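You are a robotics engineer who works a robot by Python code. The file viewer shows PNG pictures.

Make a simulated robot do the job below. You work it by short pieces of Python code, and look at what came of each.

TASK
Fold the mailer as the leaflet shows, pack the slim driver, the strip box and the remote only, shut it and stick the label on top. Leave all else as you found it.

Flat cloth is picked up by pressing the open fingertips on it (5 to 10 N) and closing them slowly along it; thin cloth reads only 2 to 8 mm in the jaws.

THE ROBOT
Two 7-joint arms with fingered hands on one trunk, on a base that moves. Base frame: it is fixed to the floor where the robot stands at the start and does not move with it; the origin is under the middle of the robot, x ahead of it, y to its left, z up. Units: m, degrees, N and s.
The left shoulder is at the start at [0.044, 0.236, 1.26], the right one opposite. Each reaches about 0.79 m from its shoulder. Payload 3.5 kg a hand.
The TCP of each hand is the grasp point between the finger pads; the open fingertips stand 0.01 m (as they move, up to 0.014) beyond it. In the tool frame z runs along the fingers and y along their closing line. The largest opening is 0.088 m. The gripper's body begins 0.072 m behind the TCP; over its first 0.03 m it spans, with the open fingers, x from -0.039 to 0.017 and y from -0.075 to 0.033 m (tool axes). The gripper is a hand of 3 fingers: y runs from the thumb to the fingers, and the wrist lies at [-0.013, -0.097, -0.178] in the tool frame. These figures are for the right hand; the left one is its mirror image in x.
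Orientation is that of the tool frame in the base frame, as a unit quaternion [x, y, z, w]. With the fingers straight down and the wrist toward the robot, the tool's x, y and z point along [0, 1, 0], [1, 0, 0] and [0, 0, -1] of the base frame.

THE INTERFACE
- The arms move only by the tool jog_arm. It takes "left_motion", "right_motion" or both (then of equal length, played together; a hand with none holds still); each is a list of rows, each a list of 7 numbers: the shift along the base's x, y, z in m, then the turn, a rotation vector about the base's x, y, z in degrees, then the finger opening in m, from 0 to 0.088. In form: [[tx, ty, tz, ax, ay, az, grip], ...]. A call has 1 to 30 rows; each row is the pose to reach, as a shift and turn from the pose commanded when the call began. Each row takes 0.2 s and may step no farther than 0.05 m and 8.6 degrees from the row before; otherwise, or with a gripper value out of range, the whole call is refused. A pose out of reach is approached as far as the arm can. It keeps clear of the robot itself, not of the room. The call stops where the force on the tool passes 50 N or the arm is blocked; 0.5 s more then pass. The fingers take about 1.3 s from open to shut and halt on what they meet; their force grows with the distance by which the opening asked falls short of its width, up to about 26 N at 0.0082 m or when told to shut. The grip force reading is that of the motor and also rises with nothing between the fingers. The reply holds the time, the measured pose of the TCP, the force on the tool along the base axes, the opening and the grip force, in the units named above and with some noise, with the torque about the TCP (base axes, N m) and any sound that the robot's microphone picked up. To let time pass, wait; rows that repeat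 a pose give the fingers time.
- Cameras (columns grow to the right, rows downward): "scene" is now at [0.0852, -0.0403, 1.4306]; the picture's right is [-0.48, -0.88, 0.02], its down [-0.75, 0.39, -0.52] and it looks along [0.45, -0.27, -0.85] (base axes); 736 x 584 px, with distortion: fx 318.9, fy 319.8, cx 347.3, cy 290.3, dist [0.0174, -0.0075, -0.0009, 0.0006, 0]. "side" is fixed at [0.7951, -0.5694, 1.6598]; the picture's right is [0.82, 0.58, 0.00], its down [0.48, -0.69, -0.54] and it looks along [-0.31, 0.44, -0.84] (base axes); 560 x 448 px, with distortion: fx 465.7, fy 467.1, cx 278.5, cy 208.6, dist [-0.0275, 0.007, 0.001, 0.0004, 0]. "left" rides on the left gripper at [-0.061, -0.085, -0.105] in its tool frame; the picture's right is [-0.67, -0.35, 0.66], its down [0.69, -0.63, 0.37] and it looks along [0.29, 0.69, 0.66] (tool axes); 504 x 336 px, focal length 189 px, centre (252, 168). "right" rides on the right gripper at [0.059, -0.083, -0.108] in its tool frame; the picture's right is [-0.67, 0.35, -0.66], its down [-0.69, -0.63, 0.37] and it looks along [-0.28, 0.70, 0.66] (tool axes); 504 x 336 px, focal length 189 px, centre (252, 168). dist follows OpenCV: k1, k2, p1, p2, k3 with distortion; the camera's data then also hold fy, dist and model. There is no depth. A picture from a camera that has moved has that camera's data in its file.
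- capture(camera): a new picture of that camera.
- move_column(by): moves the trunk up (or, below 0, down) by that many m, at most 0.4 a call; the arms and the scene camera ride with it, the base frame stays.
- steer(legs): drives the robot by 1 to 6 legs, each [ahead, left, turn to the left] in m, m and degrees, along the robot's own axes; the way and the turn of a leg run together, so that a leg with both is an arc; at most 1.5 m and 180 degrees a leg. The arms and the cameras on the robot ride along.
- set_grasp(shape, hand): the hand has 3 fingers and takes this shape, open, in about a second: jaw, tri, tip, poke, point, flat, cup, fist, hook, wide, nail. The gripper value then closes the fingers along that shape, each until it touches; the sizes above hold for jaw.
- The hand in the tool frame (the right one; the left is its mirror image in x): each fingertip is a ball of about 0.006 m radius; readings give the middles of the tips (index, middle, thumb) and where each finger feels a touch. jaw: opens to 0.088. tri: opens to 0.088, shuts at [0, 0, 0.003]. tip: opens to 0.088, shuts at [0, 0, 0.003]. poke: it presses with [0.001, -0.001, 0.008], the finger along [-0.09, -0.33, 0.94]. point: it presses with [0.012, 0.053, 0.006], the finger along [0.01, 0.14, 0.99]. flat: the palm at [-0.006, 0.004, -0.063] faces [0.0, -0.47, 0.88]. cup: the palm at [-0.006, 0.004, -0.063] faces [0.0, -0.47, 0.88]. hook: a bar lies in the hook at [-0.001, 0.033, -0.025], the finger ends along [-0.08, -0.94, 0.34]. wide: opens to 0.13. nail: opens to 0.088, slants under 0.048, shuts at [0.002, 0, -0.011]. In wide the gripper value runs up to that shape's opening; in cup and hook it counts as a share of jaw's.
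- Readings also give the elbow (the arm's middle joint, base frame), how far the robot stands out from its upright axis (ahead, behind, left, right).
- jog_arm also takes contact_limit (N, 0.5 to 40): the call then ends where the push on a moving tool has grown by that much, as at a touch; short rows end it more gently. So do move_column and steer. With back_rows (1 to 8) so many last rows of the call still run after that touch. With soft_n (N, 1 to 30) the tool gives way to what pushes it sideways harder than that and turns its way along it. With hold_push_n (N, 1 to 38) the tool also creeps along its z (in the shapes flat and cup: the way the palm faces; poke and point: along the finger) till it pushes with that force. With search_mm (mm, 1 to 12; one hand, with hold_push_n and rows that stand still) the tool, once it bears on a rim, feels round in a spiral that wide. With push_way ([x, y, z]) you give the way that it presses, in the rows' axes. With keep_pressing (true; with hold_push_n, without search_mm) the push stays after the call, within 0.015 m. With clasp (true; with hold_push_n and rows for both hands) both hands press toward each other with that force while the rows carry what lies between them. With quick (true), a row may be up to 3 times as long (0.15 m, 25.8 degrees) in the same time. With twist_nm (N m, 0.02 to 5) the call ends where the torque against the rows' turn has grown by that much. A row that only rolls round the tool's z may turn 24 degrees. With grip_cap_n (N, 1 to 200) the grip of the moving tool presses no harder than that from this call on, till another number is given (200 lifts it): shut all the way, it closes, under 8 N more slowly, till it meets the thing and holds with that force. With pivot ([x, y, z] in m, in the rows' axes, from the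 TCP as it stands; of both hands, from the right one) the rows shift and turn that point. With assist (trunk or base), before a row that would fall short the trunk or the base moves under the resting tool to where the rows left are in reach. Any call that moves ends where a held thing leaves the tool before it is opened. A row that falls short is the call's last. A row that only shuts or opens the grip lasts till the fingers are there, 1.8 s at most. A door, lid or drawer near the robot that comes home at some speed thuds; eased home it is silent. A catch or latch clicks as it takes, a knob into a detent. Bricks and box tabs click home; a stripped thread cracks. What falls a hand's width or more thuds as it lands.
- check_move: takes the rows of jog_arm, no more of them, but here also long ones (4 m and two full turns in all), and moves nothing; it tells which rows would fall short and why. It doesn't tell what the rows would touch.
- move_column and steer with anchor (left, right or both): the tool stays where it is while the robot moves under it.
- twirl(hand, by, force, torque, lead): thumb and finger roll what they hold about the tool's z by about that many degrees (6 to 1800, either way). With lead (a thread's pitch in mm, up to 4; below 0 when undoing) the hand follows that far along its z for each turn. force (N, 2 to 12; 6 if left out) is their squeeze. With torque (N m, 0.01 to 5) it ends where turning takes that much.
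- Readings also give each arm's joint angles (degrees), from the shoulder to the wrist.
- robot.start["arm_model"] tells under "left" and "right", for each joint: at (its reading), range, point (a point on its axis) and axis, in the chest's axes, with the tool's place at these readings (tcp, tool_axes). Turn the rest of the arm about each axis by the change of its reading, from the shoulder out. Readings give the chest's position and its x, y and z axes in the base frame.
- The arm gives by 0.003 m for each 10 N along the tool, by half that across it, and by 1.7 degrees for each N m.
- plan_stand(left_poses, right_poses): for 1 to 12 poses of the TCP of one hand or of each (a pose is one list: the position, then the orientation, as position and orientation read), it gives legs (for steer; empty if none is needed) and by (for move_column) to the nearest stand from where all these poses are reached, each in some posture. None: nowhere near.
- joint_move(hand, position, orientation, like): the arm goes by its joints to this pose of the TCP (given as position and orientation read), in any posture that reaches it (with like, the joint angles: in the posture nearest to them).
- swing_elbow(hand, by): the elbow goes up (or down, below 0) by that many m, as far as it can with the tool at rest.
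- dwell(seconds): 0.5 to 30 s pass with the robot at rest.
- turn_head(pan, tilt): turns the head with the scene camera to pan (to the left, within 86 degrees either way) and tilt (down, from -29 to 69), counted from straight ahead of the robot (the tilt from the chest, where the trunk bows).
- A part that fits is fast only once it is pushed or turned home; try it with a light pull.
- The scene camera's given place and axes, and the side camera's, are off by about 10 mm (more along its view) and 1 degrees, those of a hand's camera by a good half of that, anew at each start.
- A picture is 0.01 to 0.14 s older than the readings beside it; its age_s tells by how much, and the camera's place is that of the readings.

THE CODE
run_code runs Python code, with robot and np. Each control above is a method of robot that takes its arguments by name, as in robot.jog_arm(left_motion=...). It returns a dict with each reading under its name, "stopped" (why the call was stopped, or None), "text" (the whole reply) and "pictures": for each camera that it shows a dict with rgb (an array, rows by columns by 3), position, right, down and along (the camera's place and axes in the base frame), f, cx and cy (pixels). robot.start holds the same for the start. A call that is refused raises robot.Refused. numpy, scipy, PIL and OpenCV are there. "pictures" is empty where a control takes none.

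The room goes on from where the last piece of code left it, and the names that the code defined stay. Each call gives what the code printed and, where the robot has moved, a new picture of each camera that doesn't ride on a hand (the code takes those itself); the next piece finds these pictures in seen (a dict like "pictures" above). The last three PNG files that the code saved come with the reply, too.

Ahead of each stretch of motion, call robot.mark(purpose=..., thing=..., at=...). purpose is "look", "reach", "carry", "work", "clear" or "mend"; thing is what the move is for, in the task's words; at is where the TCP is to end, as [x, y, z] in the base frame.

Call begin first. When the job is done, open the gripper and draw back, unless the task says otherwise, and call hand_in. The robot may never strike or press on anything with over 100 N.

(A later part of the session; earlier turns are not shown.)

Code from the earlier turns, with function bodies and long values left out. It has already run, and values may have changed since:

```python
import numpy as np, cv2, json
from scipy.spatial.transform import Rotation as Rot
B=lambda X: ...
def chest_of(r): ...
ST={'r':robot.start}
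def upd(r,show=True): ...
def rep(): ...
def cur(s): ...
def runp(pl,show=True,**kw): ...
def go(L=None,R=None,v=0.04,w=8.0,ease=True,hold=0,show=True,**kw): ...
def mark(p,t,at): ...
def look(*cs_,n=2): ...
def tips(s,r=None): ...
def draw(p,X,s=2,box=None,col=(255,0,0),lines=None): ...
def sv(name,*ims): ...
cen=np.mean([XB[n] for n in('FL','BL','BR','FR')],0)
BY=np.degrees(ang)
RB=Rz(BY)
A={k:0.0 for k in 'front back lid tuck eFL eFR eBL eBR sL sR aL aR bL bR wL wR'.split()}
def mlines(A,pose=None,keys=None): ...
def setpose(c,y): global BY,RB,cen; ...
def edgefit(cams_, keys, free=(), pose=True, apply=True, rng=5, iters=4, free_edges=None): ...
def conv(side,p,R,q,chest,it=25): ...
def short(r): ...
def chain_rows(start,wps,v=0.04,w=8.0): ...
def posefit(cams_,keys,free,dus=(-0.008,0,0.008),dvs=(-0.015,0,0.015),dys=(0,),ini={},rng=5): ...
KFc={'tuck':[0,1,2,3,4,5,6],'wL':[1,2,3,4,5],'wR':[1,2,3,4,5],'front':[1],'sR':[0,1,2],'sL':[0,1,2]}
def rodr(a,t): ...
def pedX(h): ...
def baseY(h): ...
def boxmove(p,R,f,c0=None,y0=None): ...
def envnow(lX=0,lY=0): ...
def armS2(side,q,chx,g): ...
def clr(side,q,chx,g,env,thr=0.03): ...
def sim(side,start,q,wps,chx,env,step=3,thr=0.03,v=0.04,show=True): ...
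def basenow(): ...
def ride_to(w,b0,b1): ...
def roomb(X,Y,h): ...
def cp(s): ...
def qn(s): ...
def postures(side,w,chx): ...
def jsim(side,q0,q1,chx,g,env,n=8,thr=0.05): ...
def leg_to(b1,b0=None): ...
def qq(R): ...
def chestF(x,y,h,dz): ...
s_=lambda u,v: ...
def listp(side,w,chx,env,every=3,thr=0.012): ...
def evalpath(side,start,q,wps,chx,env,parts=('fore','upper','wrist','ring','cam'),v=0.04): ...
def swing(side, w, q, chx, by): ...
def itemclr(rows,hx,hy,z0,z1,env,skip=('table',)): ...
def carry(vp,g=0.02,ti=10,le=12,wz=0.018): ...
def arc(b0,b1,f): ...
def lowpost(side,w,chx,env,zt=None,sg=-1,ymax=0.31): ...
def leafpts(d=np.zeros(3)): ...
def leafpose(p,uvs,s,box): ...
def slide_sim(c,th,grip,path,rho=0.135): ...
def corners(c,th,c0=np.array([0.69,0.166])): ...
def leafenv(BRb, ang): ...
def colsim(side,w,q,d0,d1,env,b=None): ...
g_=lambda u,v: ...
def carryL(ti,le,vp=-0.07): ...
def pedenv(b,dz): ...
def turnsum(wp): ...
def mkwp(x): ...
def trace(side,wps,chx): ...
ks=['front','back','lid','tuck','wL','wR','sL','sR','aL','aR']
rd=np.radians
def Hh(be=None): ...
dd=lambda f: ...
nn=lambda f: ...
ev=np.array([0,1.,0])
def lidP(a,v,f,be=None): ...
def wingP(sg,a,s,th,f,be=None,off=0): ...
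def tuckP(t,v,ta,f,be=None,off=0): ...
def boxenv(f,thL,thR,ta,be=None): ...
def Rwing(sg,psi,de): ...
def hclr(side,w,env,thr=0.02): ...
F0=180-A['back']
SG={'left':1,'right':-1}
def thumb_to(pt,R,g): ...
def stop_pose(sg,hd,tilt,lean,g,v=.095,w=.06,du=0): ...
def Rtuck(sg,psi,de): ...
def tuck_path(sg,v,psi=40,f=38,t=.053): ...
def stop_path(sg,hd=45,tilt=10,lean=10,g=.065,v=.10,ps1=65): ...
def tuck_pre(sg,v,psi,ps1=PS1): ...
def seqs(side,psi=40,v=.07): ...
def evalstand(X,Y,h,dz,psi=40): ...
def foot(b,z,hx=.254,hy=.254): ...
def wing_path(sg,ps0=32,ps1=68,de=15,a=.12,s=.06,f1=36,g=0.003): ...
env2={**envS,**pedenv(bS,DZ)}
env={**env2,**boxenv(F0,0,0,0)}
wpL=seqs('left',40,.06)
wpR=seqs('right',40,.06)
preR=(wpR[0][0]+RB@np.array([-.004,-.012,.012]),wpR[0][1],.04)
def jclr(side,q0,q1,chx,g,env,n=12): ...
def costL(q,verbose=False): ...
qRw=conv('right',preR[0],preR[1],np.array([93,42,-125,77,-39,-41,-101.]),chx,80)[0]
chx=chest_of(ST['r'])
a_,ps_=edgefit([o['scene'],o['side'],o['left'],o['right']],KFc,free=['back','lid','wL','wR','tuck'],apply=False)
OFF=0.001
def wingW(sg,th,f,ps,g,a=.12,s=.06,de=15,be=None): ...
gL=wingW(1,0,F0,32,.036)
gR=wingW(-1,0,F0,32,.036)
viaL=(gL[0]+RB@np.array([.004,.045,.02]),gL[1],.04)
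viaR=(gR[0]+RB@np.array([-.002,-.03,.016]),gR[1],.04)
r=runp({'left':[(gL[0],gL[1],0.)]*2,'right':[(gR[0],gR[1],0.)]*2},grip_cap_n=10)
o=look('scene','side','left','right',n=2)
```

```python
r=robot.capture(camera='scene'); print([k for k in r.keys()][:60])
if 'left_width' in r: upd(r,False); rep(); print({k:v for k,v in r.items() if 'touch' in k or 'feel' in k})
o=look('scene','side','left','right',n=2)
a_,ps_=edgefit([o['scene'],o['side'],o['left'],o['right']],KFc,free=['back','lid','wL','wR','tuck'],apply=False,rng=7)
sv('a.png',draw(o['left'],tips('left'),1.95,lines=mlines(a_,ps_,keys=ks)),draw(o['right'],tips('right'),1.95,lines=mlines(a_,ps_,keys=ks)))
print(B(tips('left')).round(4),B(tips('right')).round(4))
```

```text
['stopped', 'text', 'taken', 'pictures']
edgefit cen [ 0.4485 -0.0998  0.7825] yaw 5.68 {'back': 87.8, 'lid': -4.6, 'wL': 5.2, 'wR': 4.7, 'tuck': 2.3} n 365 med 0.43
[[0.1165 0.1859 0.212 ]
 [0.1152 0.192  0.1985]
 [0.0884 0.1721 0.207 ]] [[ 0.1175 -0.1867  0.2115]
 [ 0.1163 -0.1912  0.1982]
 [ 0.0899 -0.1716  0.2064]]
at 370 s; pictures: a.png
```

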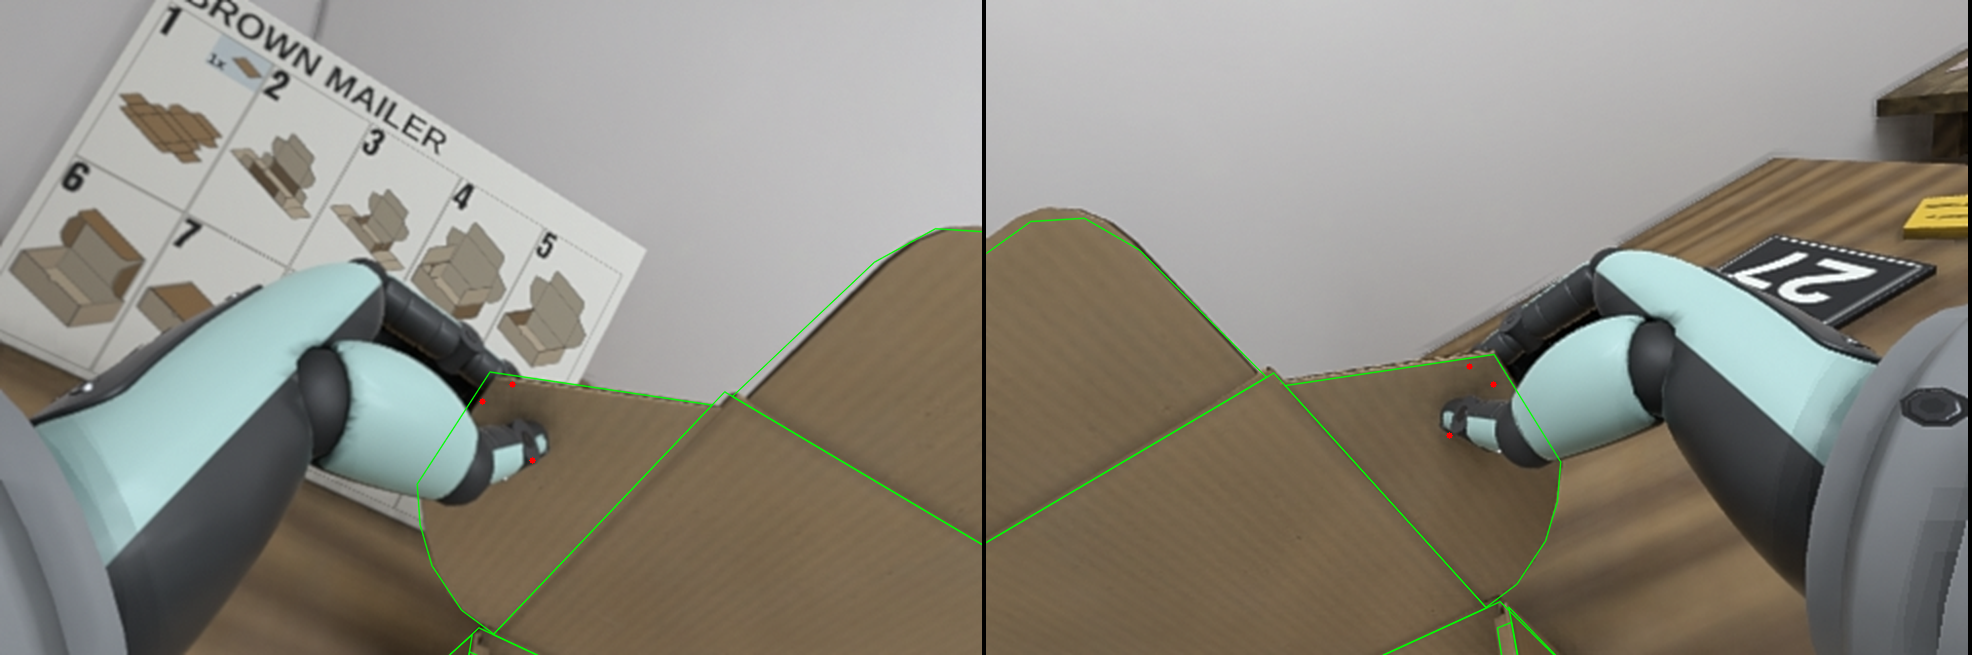

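```python
def relrows(w0,ws): return [[float(x) for x in np.r_[w[0]-w0[0],np.degrees(Rot.from_matrix(w[1]@w0[1].T).as_rotvec()),w[2]]] for w in ws]
S_=.061
ths=[4,10,18,27,36,45,54,63,72,80,87,91,93]
def wW(sg,th,f): return wingW(sg,th,f,32+36*th/93,0.,s=S_)
rowsL=relrows(wW(1,0,F0),[wW(1,t,F0) for t in ths]); rowsR=relrows(wW(-1,0,F0),[wW(-1,t,F0) for t in ths])
c=robot.check_move(left_motion=rowsL,right_motion=rowsR); print(c['text'][:300])
mark('work','mailer lid wings',wW(-1,93,F0)[0])
r=robot.jog_arm(left_motion=rowsL,right_motion=rowsR); upd(r,False); rep(); print({k:v for k,v in r.items() if 'touch' in k or 'feel' in k})
o=look('scene','side','left','right',n=2)
A.update(wL=93,wR=93)
sv('a.png',draw(o['left'],tips('left'),1.95,lines=mlines(A,keys=ks)),draw(o['right'],tips('right'),1.95,lines=mlines(A,keys=ks)))
sv('b.png',draw(o['scene'],np.r_[tips('left'),tips('right')],4,(230,140,470,370),lines=mlines(A,keys=ks)),draw(o['side'],np.r_[tips('left'),tips('right')],4,(170,50,400,280),lines=mlines(A,keys=ks)))
```

```text
every row is in reach
left fingertips at the last pose, as now bent (base frame): [[0.479, 0.025, 1.0], [0.475, 0.029, 0.987], [0.473, 0.014, 0.995]]
right fingertips at the last pose, as now bent (base frame): [[0.503, -0.215, 0.998], [0.5, -0.218, 0.985], [0.496, -0.206, 0.994]]
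t 373.3 stopped: None
  l p [0.4724 0.0271 0.9938] box [0.0393 0.1233 0.2113] F [-1.0, 6.2, 1.8] M [-0.04, -0.01, 0.24] w 0.0033 gf 10.3 
     q [64.9, 54.9, -91.5, 112.7, 130.5, 121.1, -23.2] el [0.214, 0.2282, 1.1607]
  r p [ 0.4968 -0.2168  0.9948] box [ 0.0384 -0.1218  0.2123] F [-0.2, -4.2, 0.1] M [-0.04, -0.04, -0.18] w 0.002 gf 9.8 
     q [85.4, 22.3, -105.4, 88.8, 36.6, -103.0, -124.1] el [0.2332, -0.4467, 1.1882]
  > left_touch: [[-0.0051, 0.0008, 0.0055], [0.0075, 0.0008, 0.0071], [0.0008, -0.0123, -0.0174]]
  > right_touch: [[0.0047, -0.0003, 0.0041], [-0.0053, 0.0011, 0.0071], [-0.0001, -0.0042, 0.0006]]
  > left joints allow a turn about the tool's z of: [230.0, -160.0]
  > right joints allow a turn about the tool's z of: [280.0, -110.0]
  > stops so far: 2
{'left_touch': [[-0.0051, 0.0008, 0.0055], [0.0075, 0.0008, 0.0071], [0.0008, -0.0123, -0.0174]], 'right_touch': [[0.0047, -0.0003, 0.0041], [-0.0053, 0.0011, 0.0071], [-0.0001, -0.0042, 0.0006]]}
at 373 s; pictures: scene, side, a.png, b.png
```

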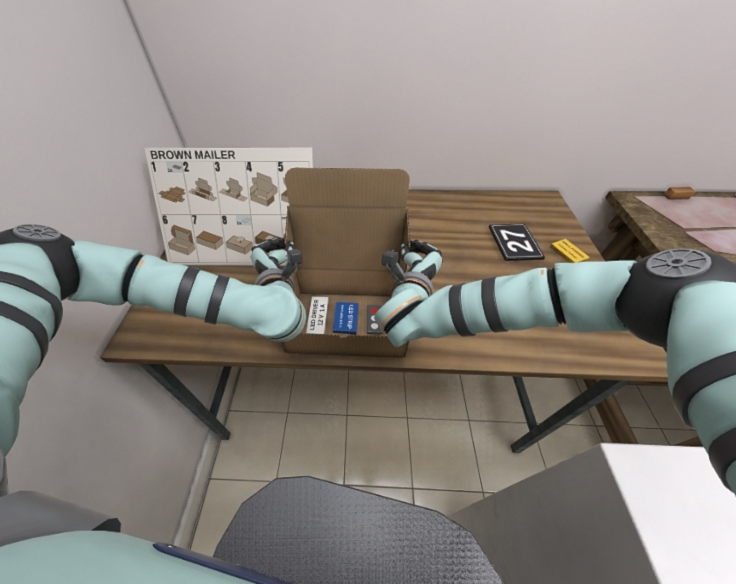

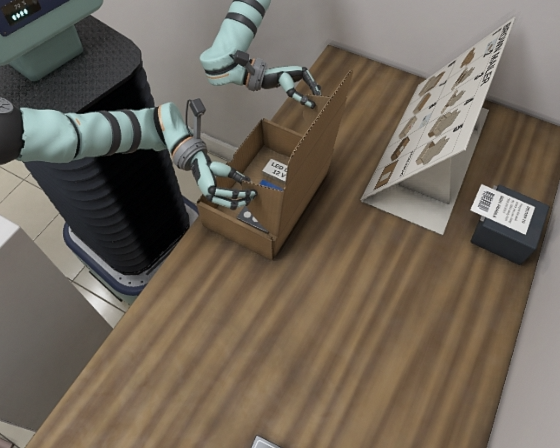

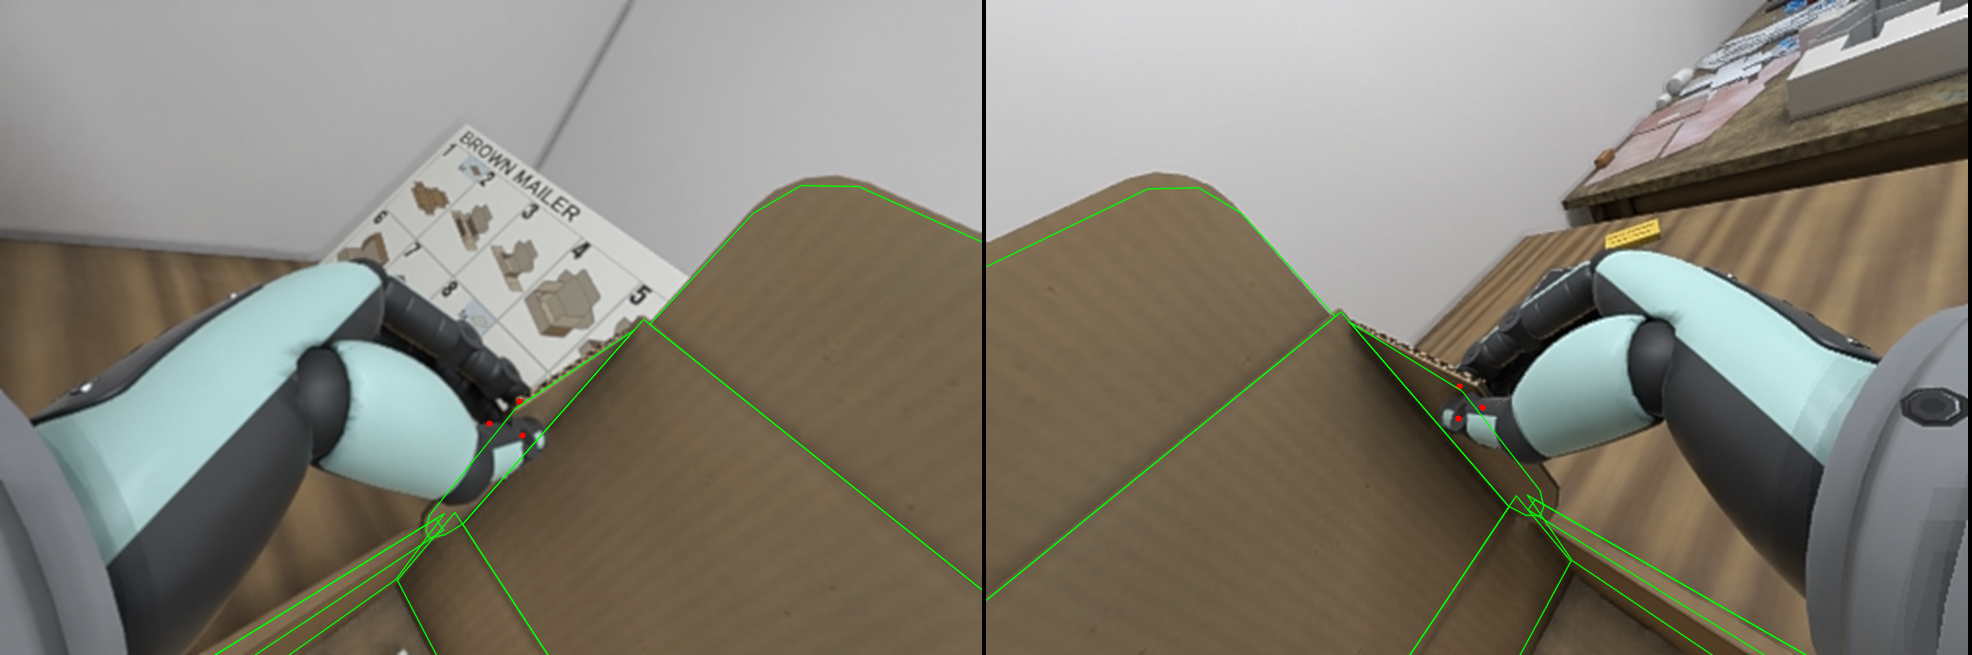

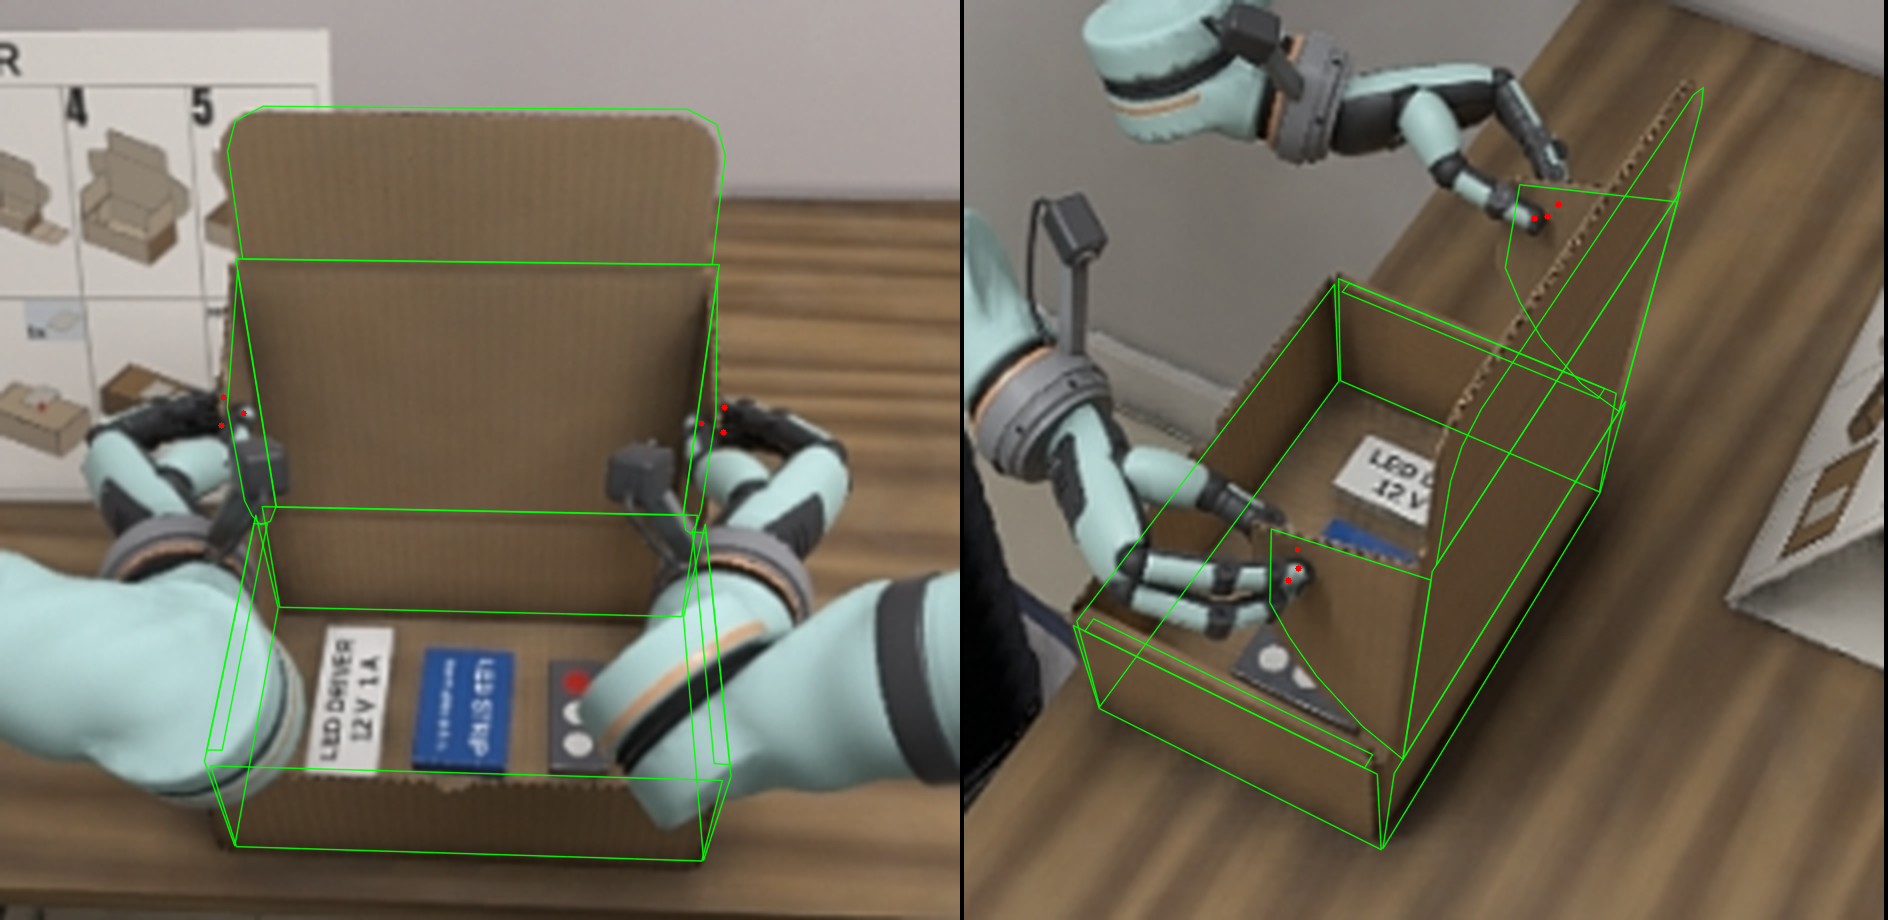

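```python
KF2={'tuck':[0,1,2,3,4,5,6],'wL':[1,2,3,5],'wR':[1,2,3,5],'front':[1],'sR':[0,1,2],'sL':[0,1,2],'aL':[1],'aR':[1],'back':[2]}
cams=[o['scene'],o['side'],o['left'],o['right']]
c_old=cen.copy(); y_old=BY; A.update(wL=90,wR=90)
posefit(cams,KF2,['back','lid','wL','wR'],dus=(-.006,-.002),dvs=(0.002,.006),dys=(0,),rng=4)
print((cen-c_old)@RB,BY-y_old)
sv('a.png',draw(o['left'],tips('left'),1.95,lines=mlines(A,keys=ks)),draw(o['right'],tips('right'),1.95,lines=mlines(A,keys=ks)))
sv('b.png',draw(o['scene'],np.r_[tips('left'),tips('right')],4,(230,140,470,370),lines=mlines(A,keys=ks)),draw(o['side'],np.r_[tips('left'),tips('right')],4,(170,50,400,280),lines=mlines(A,keys=ks)))
sv('c.png',draw(o['left'],None,5,(150,190,340,336)),draw(o['right'],None,5,(165,190,355,336)))
print(B(tips('left')).round(4),B(tips('right')).round(4))
```

```text
edgefit cen [ 0.441  -0.0969  0.7825] yaw 5.41 {'back': 85.5, 'lid': 0.8, 'wL': 90.7, 'wR': 92.4} n 374 med 0.4
[-0.0048  0.0031  0.    ] -0.5216453680576132
[[0.0495 0.1226 0.2153]
 [0.0431 0.1243 0.2026]
 [0.042  0.1114 0.2118]] [[ 0.05   -0.1279  0.2163]
 [ 0.0447 -0.1287  0.2043]
 [ 0.0427 -0.1169  0.2116]]
at 373 s; pictures: a.png, b.png, c.png
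```

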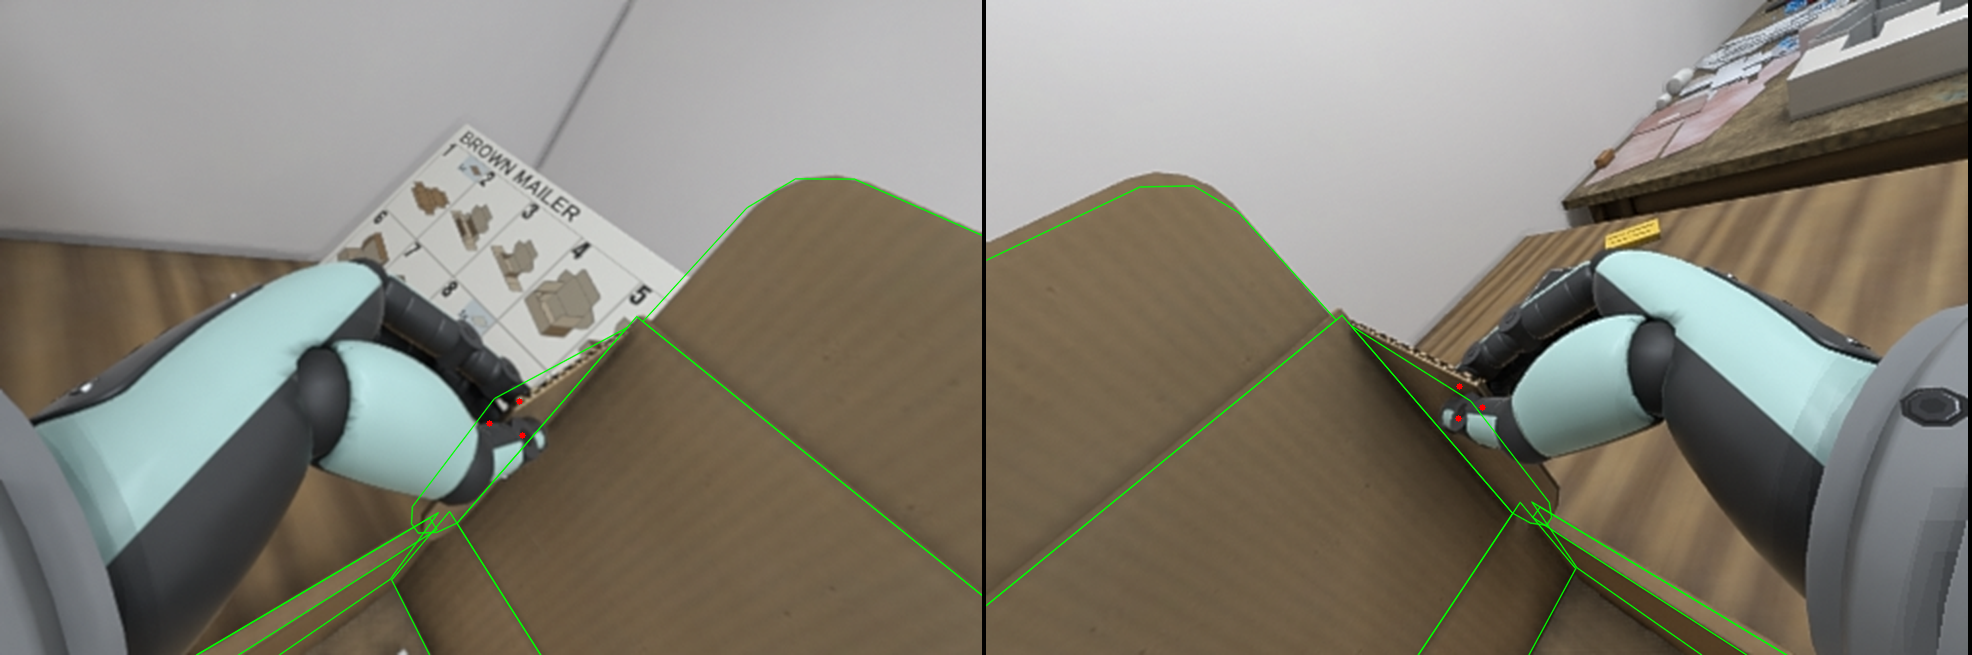

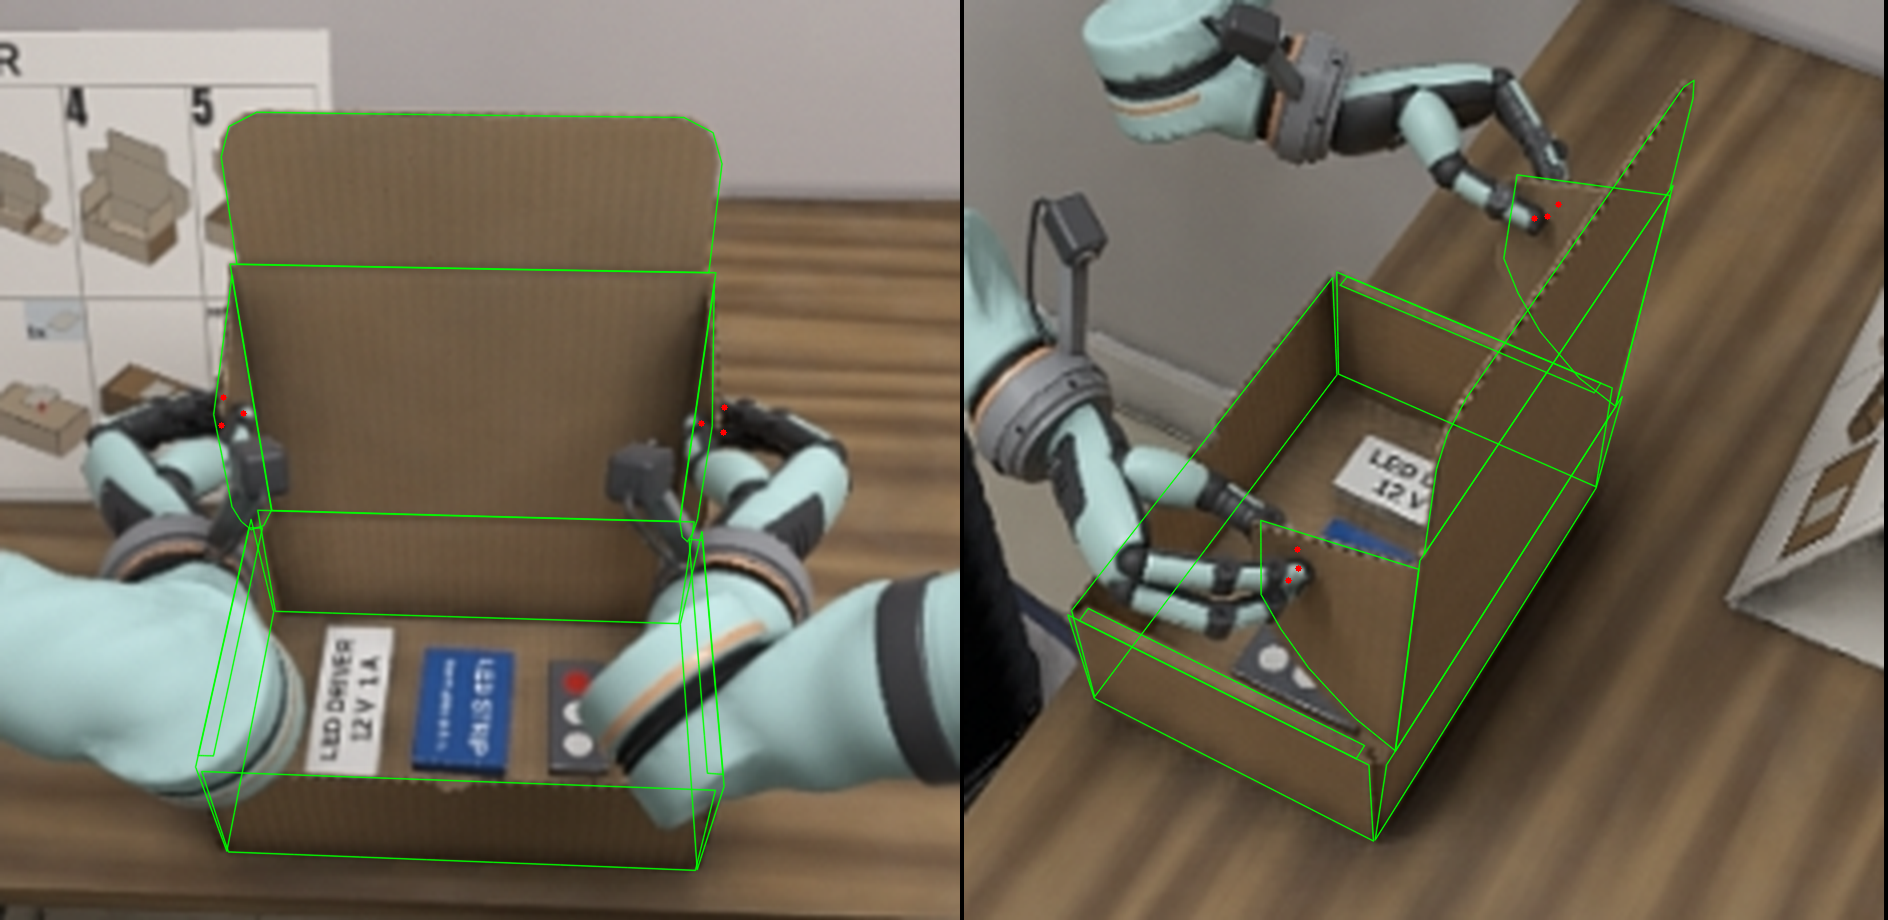

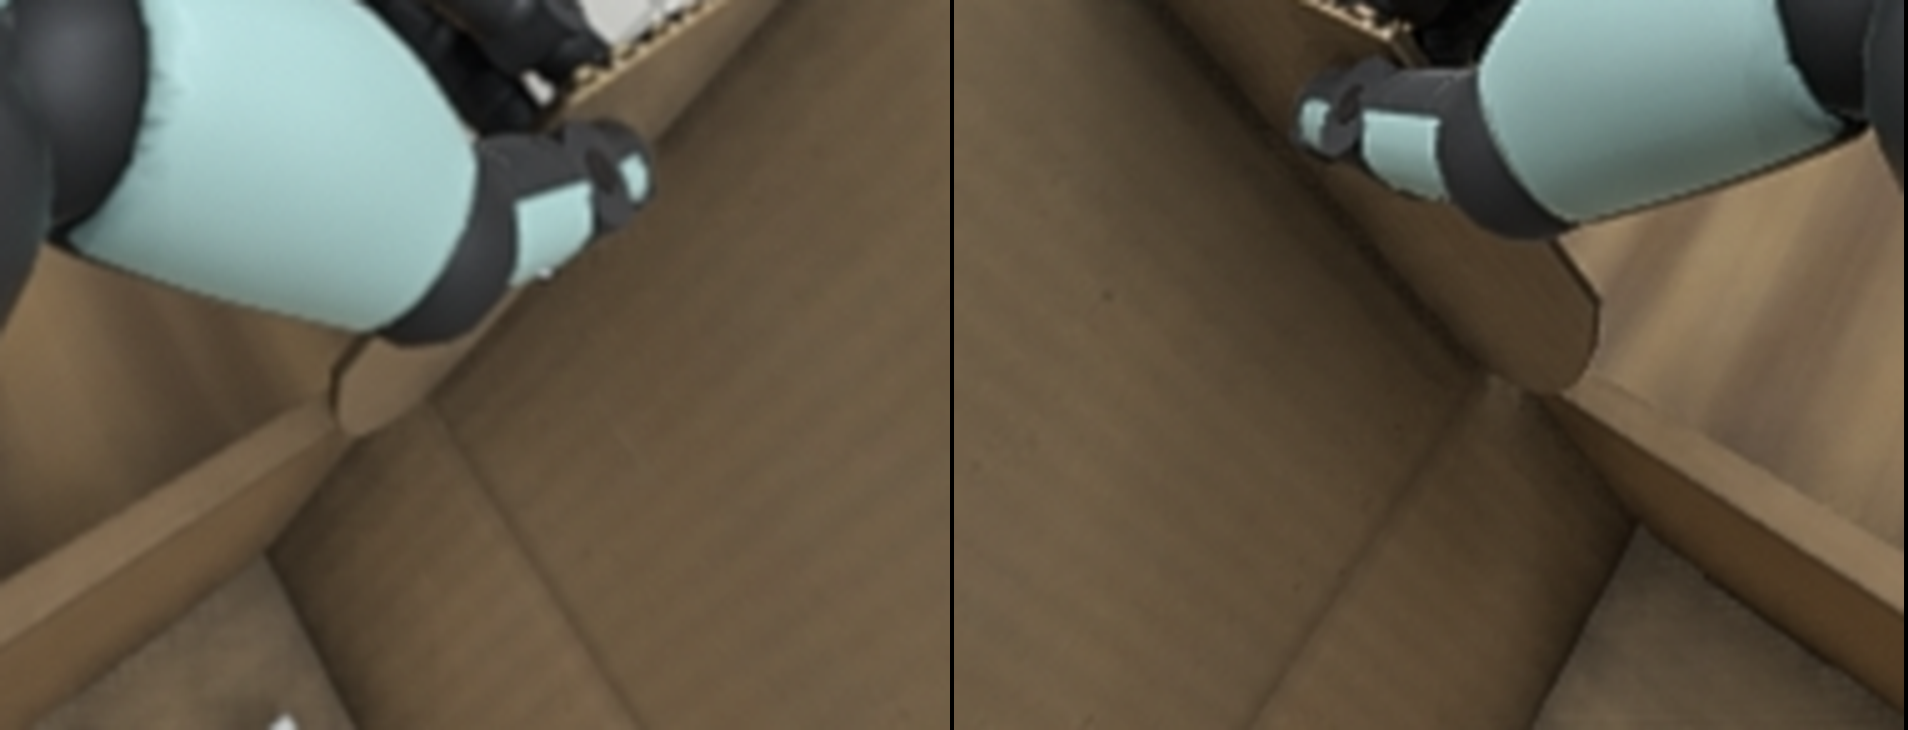

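```python
PIN={s:B((tips(s)[:2].mean(0)+tips(s)[2])/2) for s in SG}; print(PIN)
f_now=180-A['back']-A['lid']; H_=Hh()
def arcrows(side,dfs,dvs,f_from=0):
    out=[]; p=PIN[side]-H_
    rot=lambda d: rodr(ev,rd(-d))@p
    for d,dv in zip(dfs,dvs): out.append([float(x) for x in np.r_[RB@(rot(d)-rot(f_from)+dv*ev),0,0,0,0]])
    return out
print(f_now,(rodr(ev,rd(-58))@(PIN['right']-H_)+H_))
dfs=[3,9,16,23,29,33,35]
rL=arcrows('left',dfs,[-.0005,-.001,-.0015]+[-.0015]*4); rR=arcrows('right',dfs,[.002,.004,.005]+[.005]*4)
mark('work','mailer lid',cur('right')[0]+np.array(rR[-1][:3]))
r=robot.jog_arm(left_motion=rL,right_motion=rR); upd(r,False); rep()
o=look('scene','side','left','right',n=2); A.update(lid=A['lid']+35,wL=94,wR=94)
sv('a.png',draw(o['left'],tips('left'),1.95,lines=mlines(A,keys=ks)),draw(o['right'],tips('right'),1.95,lines=mlines(A,keys=ks)))
sv('b.png',draw(o['scene'],np.r_[tips('left'),tips('right')],4,(230,140,470,370),lines=mlines(A,keys=ks)),draw(o['side'],np.r_[tips('left'),tips('right')],4,(170,50,400,280),lines=mlines(A,keys=ks)))
sv('c.png',draw(o['left'],None,5,(150,190,340,336)),draw(o['right'],None,5,(165,190,355,336)))
print(B(tips('left')).round(4),B(tips('right')).round(4))
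```

```text
{'left': array([0.0442, 0.1174, 0.2104]), 'right': array([ 0.045 , -0.1226,  0.2109])}
93.72486389664245 [-0.0365 -0.1226  0.1104]
t 375.1 stopped: None
  l p [0.4113 0.0204 0.9437] box [-0.0186  0.1196  0.1612] F [-3.2, 3.5, 2.2] M [0.01, -0.05, 0.17] w 0.0031 gf 9.7 
     q [60.3, 50.6, -99.2, 115.4, 115.1, 135.8, -25.8] el [0.2074, 0.2138, 1.1288]
  r p [ 0.4361 -0.217   0.9451] box [-0.0162 -0.1191  0.1626] F [-0.2, -6.0, 4.0] M [-0.01, -0.15, -0.24] w 0.0031 gf 10.5 
     q [76.1, 20.8, -105.9, 94.3, 34.9, -117.3, -116.1] el [0.219, -0.4488, 1.1398]
  > left_touch: [[-0.0043, 0.0029, 0.0048], [0.0045, 0.0009, 0.0074], [0.0003, -0.0131, -0.0195]]
  > right_touch: [[0.0065, 0.0035, 0.0053], [-0.0056, 0.0034, 0.0084], [-0.0006, -0.0117, -0.0206]]
  > left joints allow a turn about the tool's z of: [230.0, -60.0]
  > right joints allow a turn about the tool's z of: [280.0, -110.0]
  > stops so far: 2
[[-0.0124  0.1215  0.1641]
 [-0.0175  0.1241  0.1531]
 [-0.0202  0.1103  0.16  ]] [[-0.0096 -0.1226  0.1656]
 [-0.0148 -0.1235  0.1539]
 [-0.0166 -0.1111  0.1633]]
at 375 s; pictures: scene, side, a.png, b.png, c.png
```

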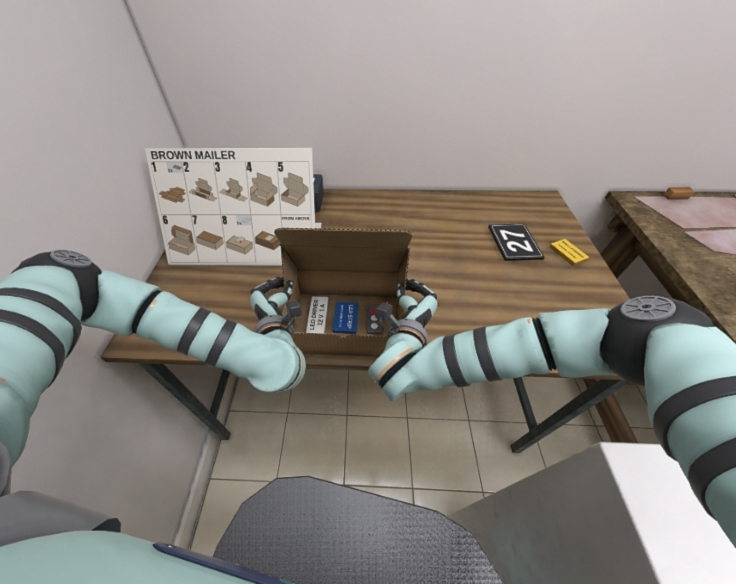

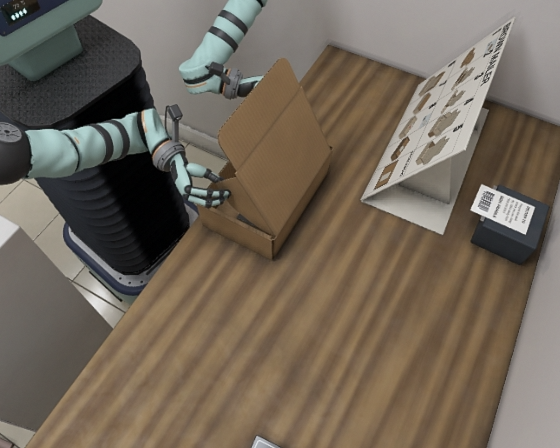

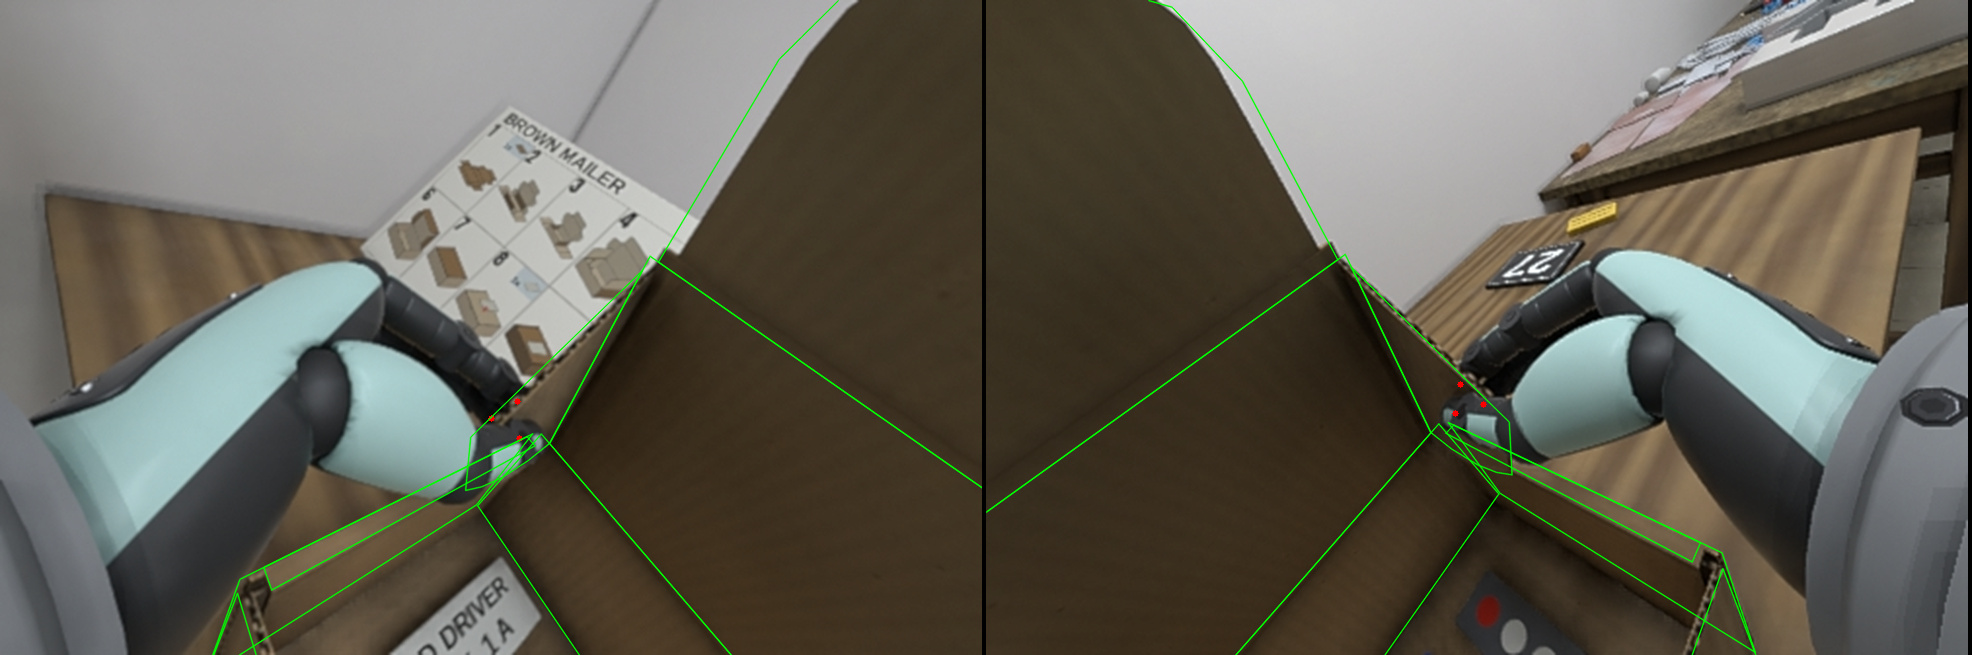

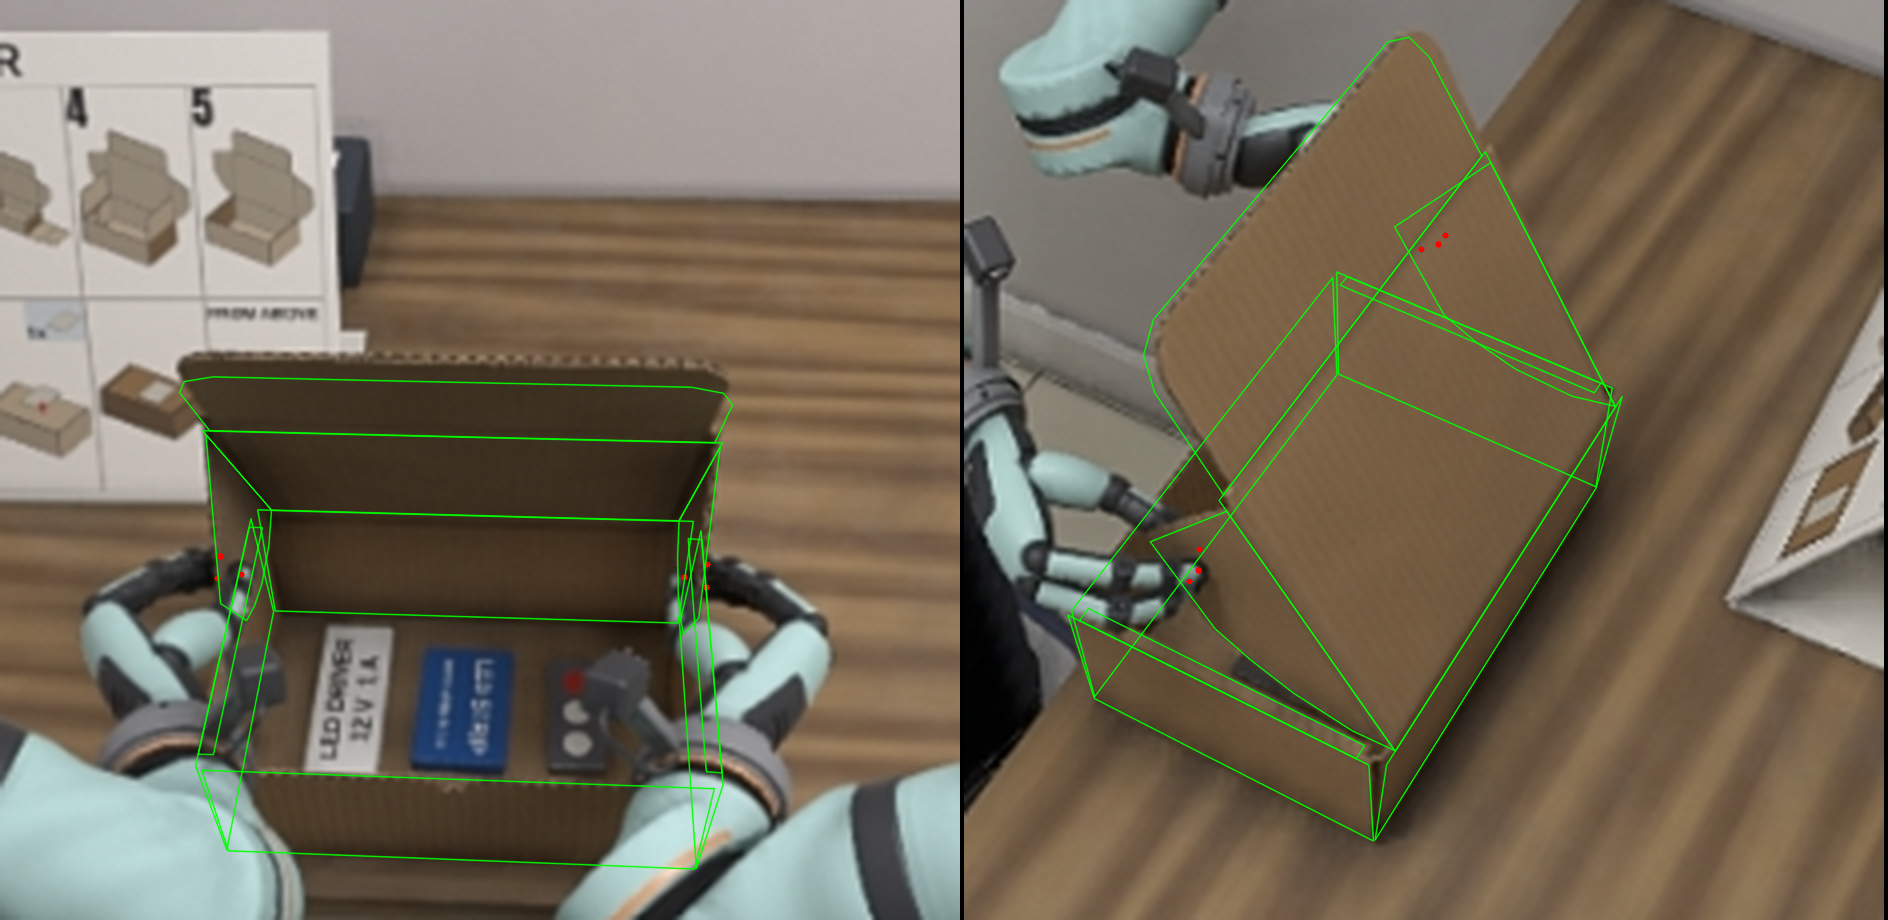

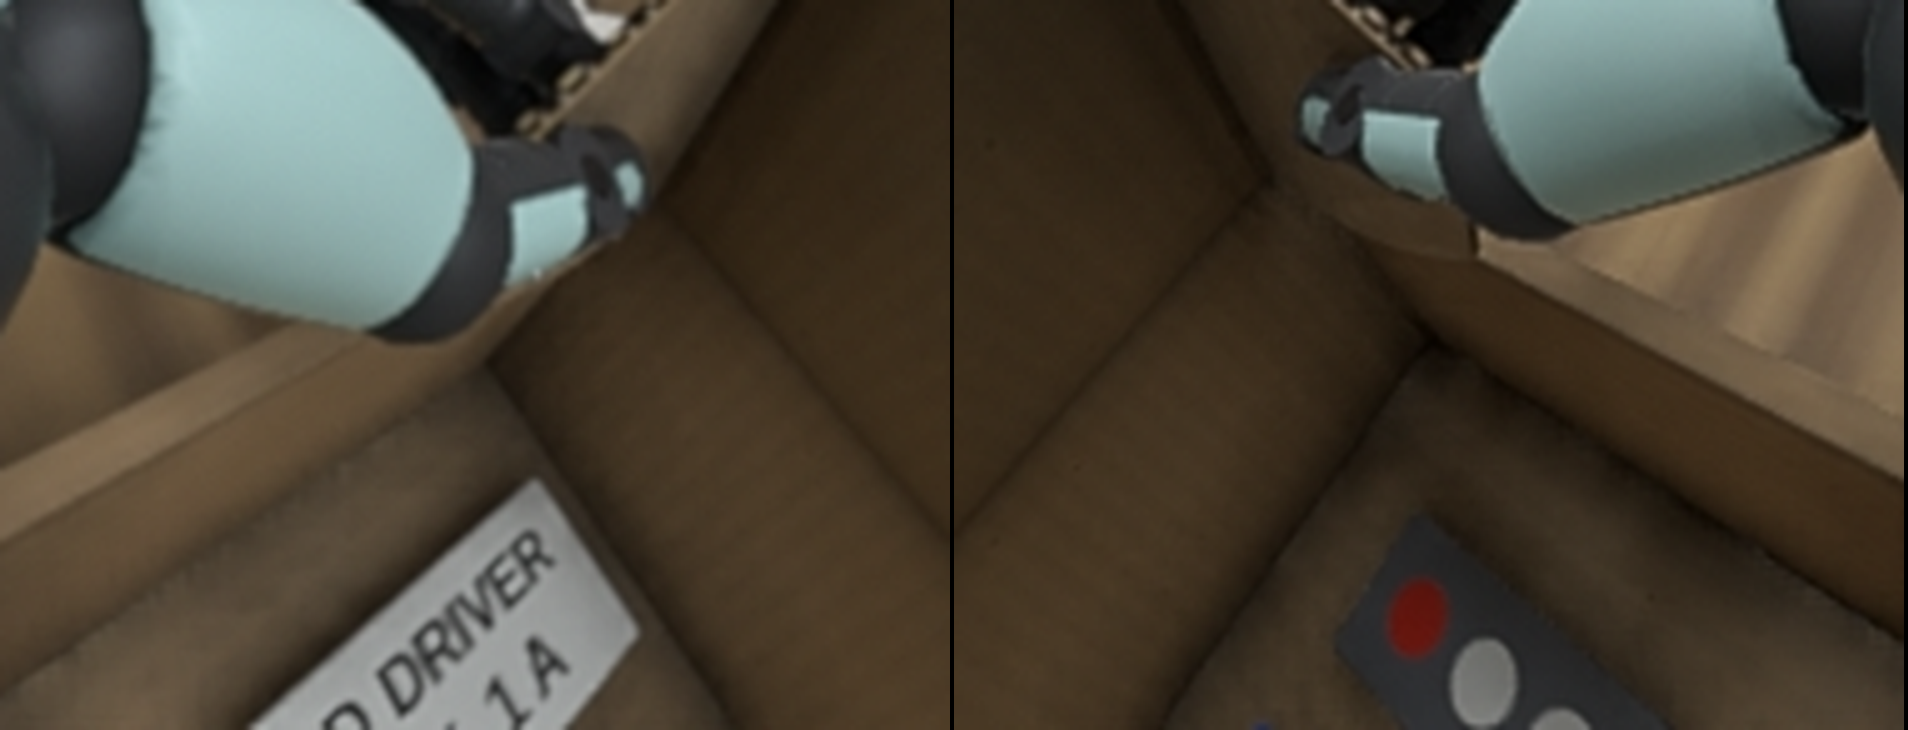

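```python
cams=[o['scene'],o['side'],o['left'],o['right']]; c1=cen.copy(); y1=BY
KF3={'tuck':[0,1,2,3,4,5,6],'wL':[5],'wR':[3,4,5],'front':[1],'sR':[0,1,2],'sL':[2],'aL':[1],'aR':[1],'lid':[2]}
A.update(lid=32.5)
posefit(cams,KF3,['back','lid','tuck','wL','wR'],dus=(0,.002),dvs=(0,),dys=(0,),rng=3.5)
print((cen-c1)@RB,BY-y1); f_now=180-A['back']-A['lid']; print(f_now)
def as_(X,f): d=B(X)-Hh(); return np.round([d@dd(f),d@nn(f),d[1]],4)
for s in SG: print(s,[as_(x,f_now).tolist() for x in tips(s)])
sv('a.png',draw(o['left'],tips('left'),1.95,lines=mlines(A,keys=ks)),draw(o['right'],tips('right'),1.95,lines=mlines(A,keys=ks)))
sv('b.png',draw(o['scene'],None,8,(260,220,440,340)))
sv('c.png',draw(o['side'],None,8,(190,130,320,270)))
```

```text
edgefit cen [ 0.4399 -0.0957  0.7825] yaw 5.55 {'back': 89.2, 'lid': 28.3, 'tuck': 0.6, 'wL': 98.2, 'wR': 92.6} n 311 med 0.31
[-0.001   0.0013  0.    ] 0.14781109016223404
62.49075275054722
left [[0.1143, 0.0535, 0.1202], [0.1068, 0.0631, 0.1229], [0.1142, 0.0624, 0.109]]
right [[0.1146, 0.051, -0.1238], [0.1067, 0.061, -0.1247], [0.1157, 0.0581, -0.1124]]
at 375 s; pictures: a.png, b.png, c.png
```

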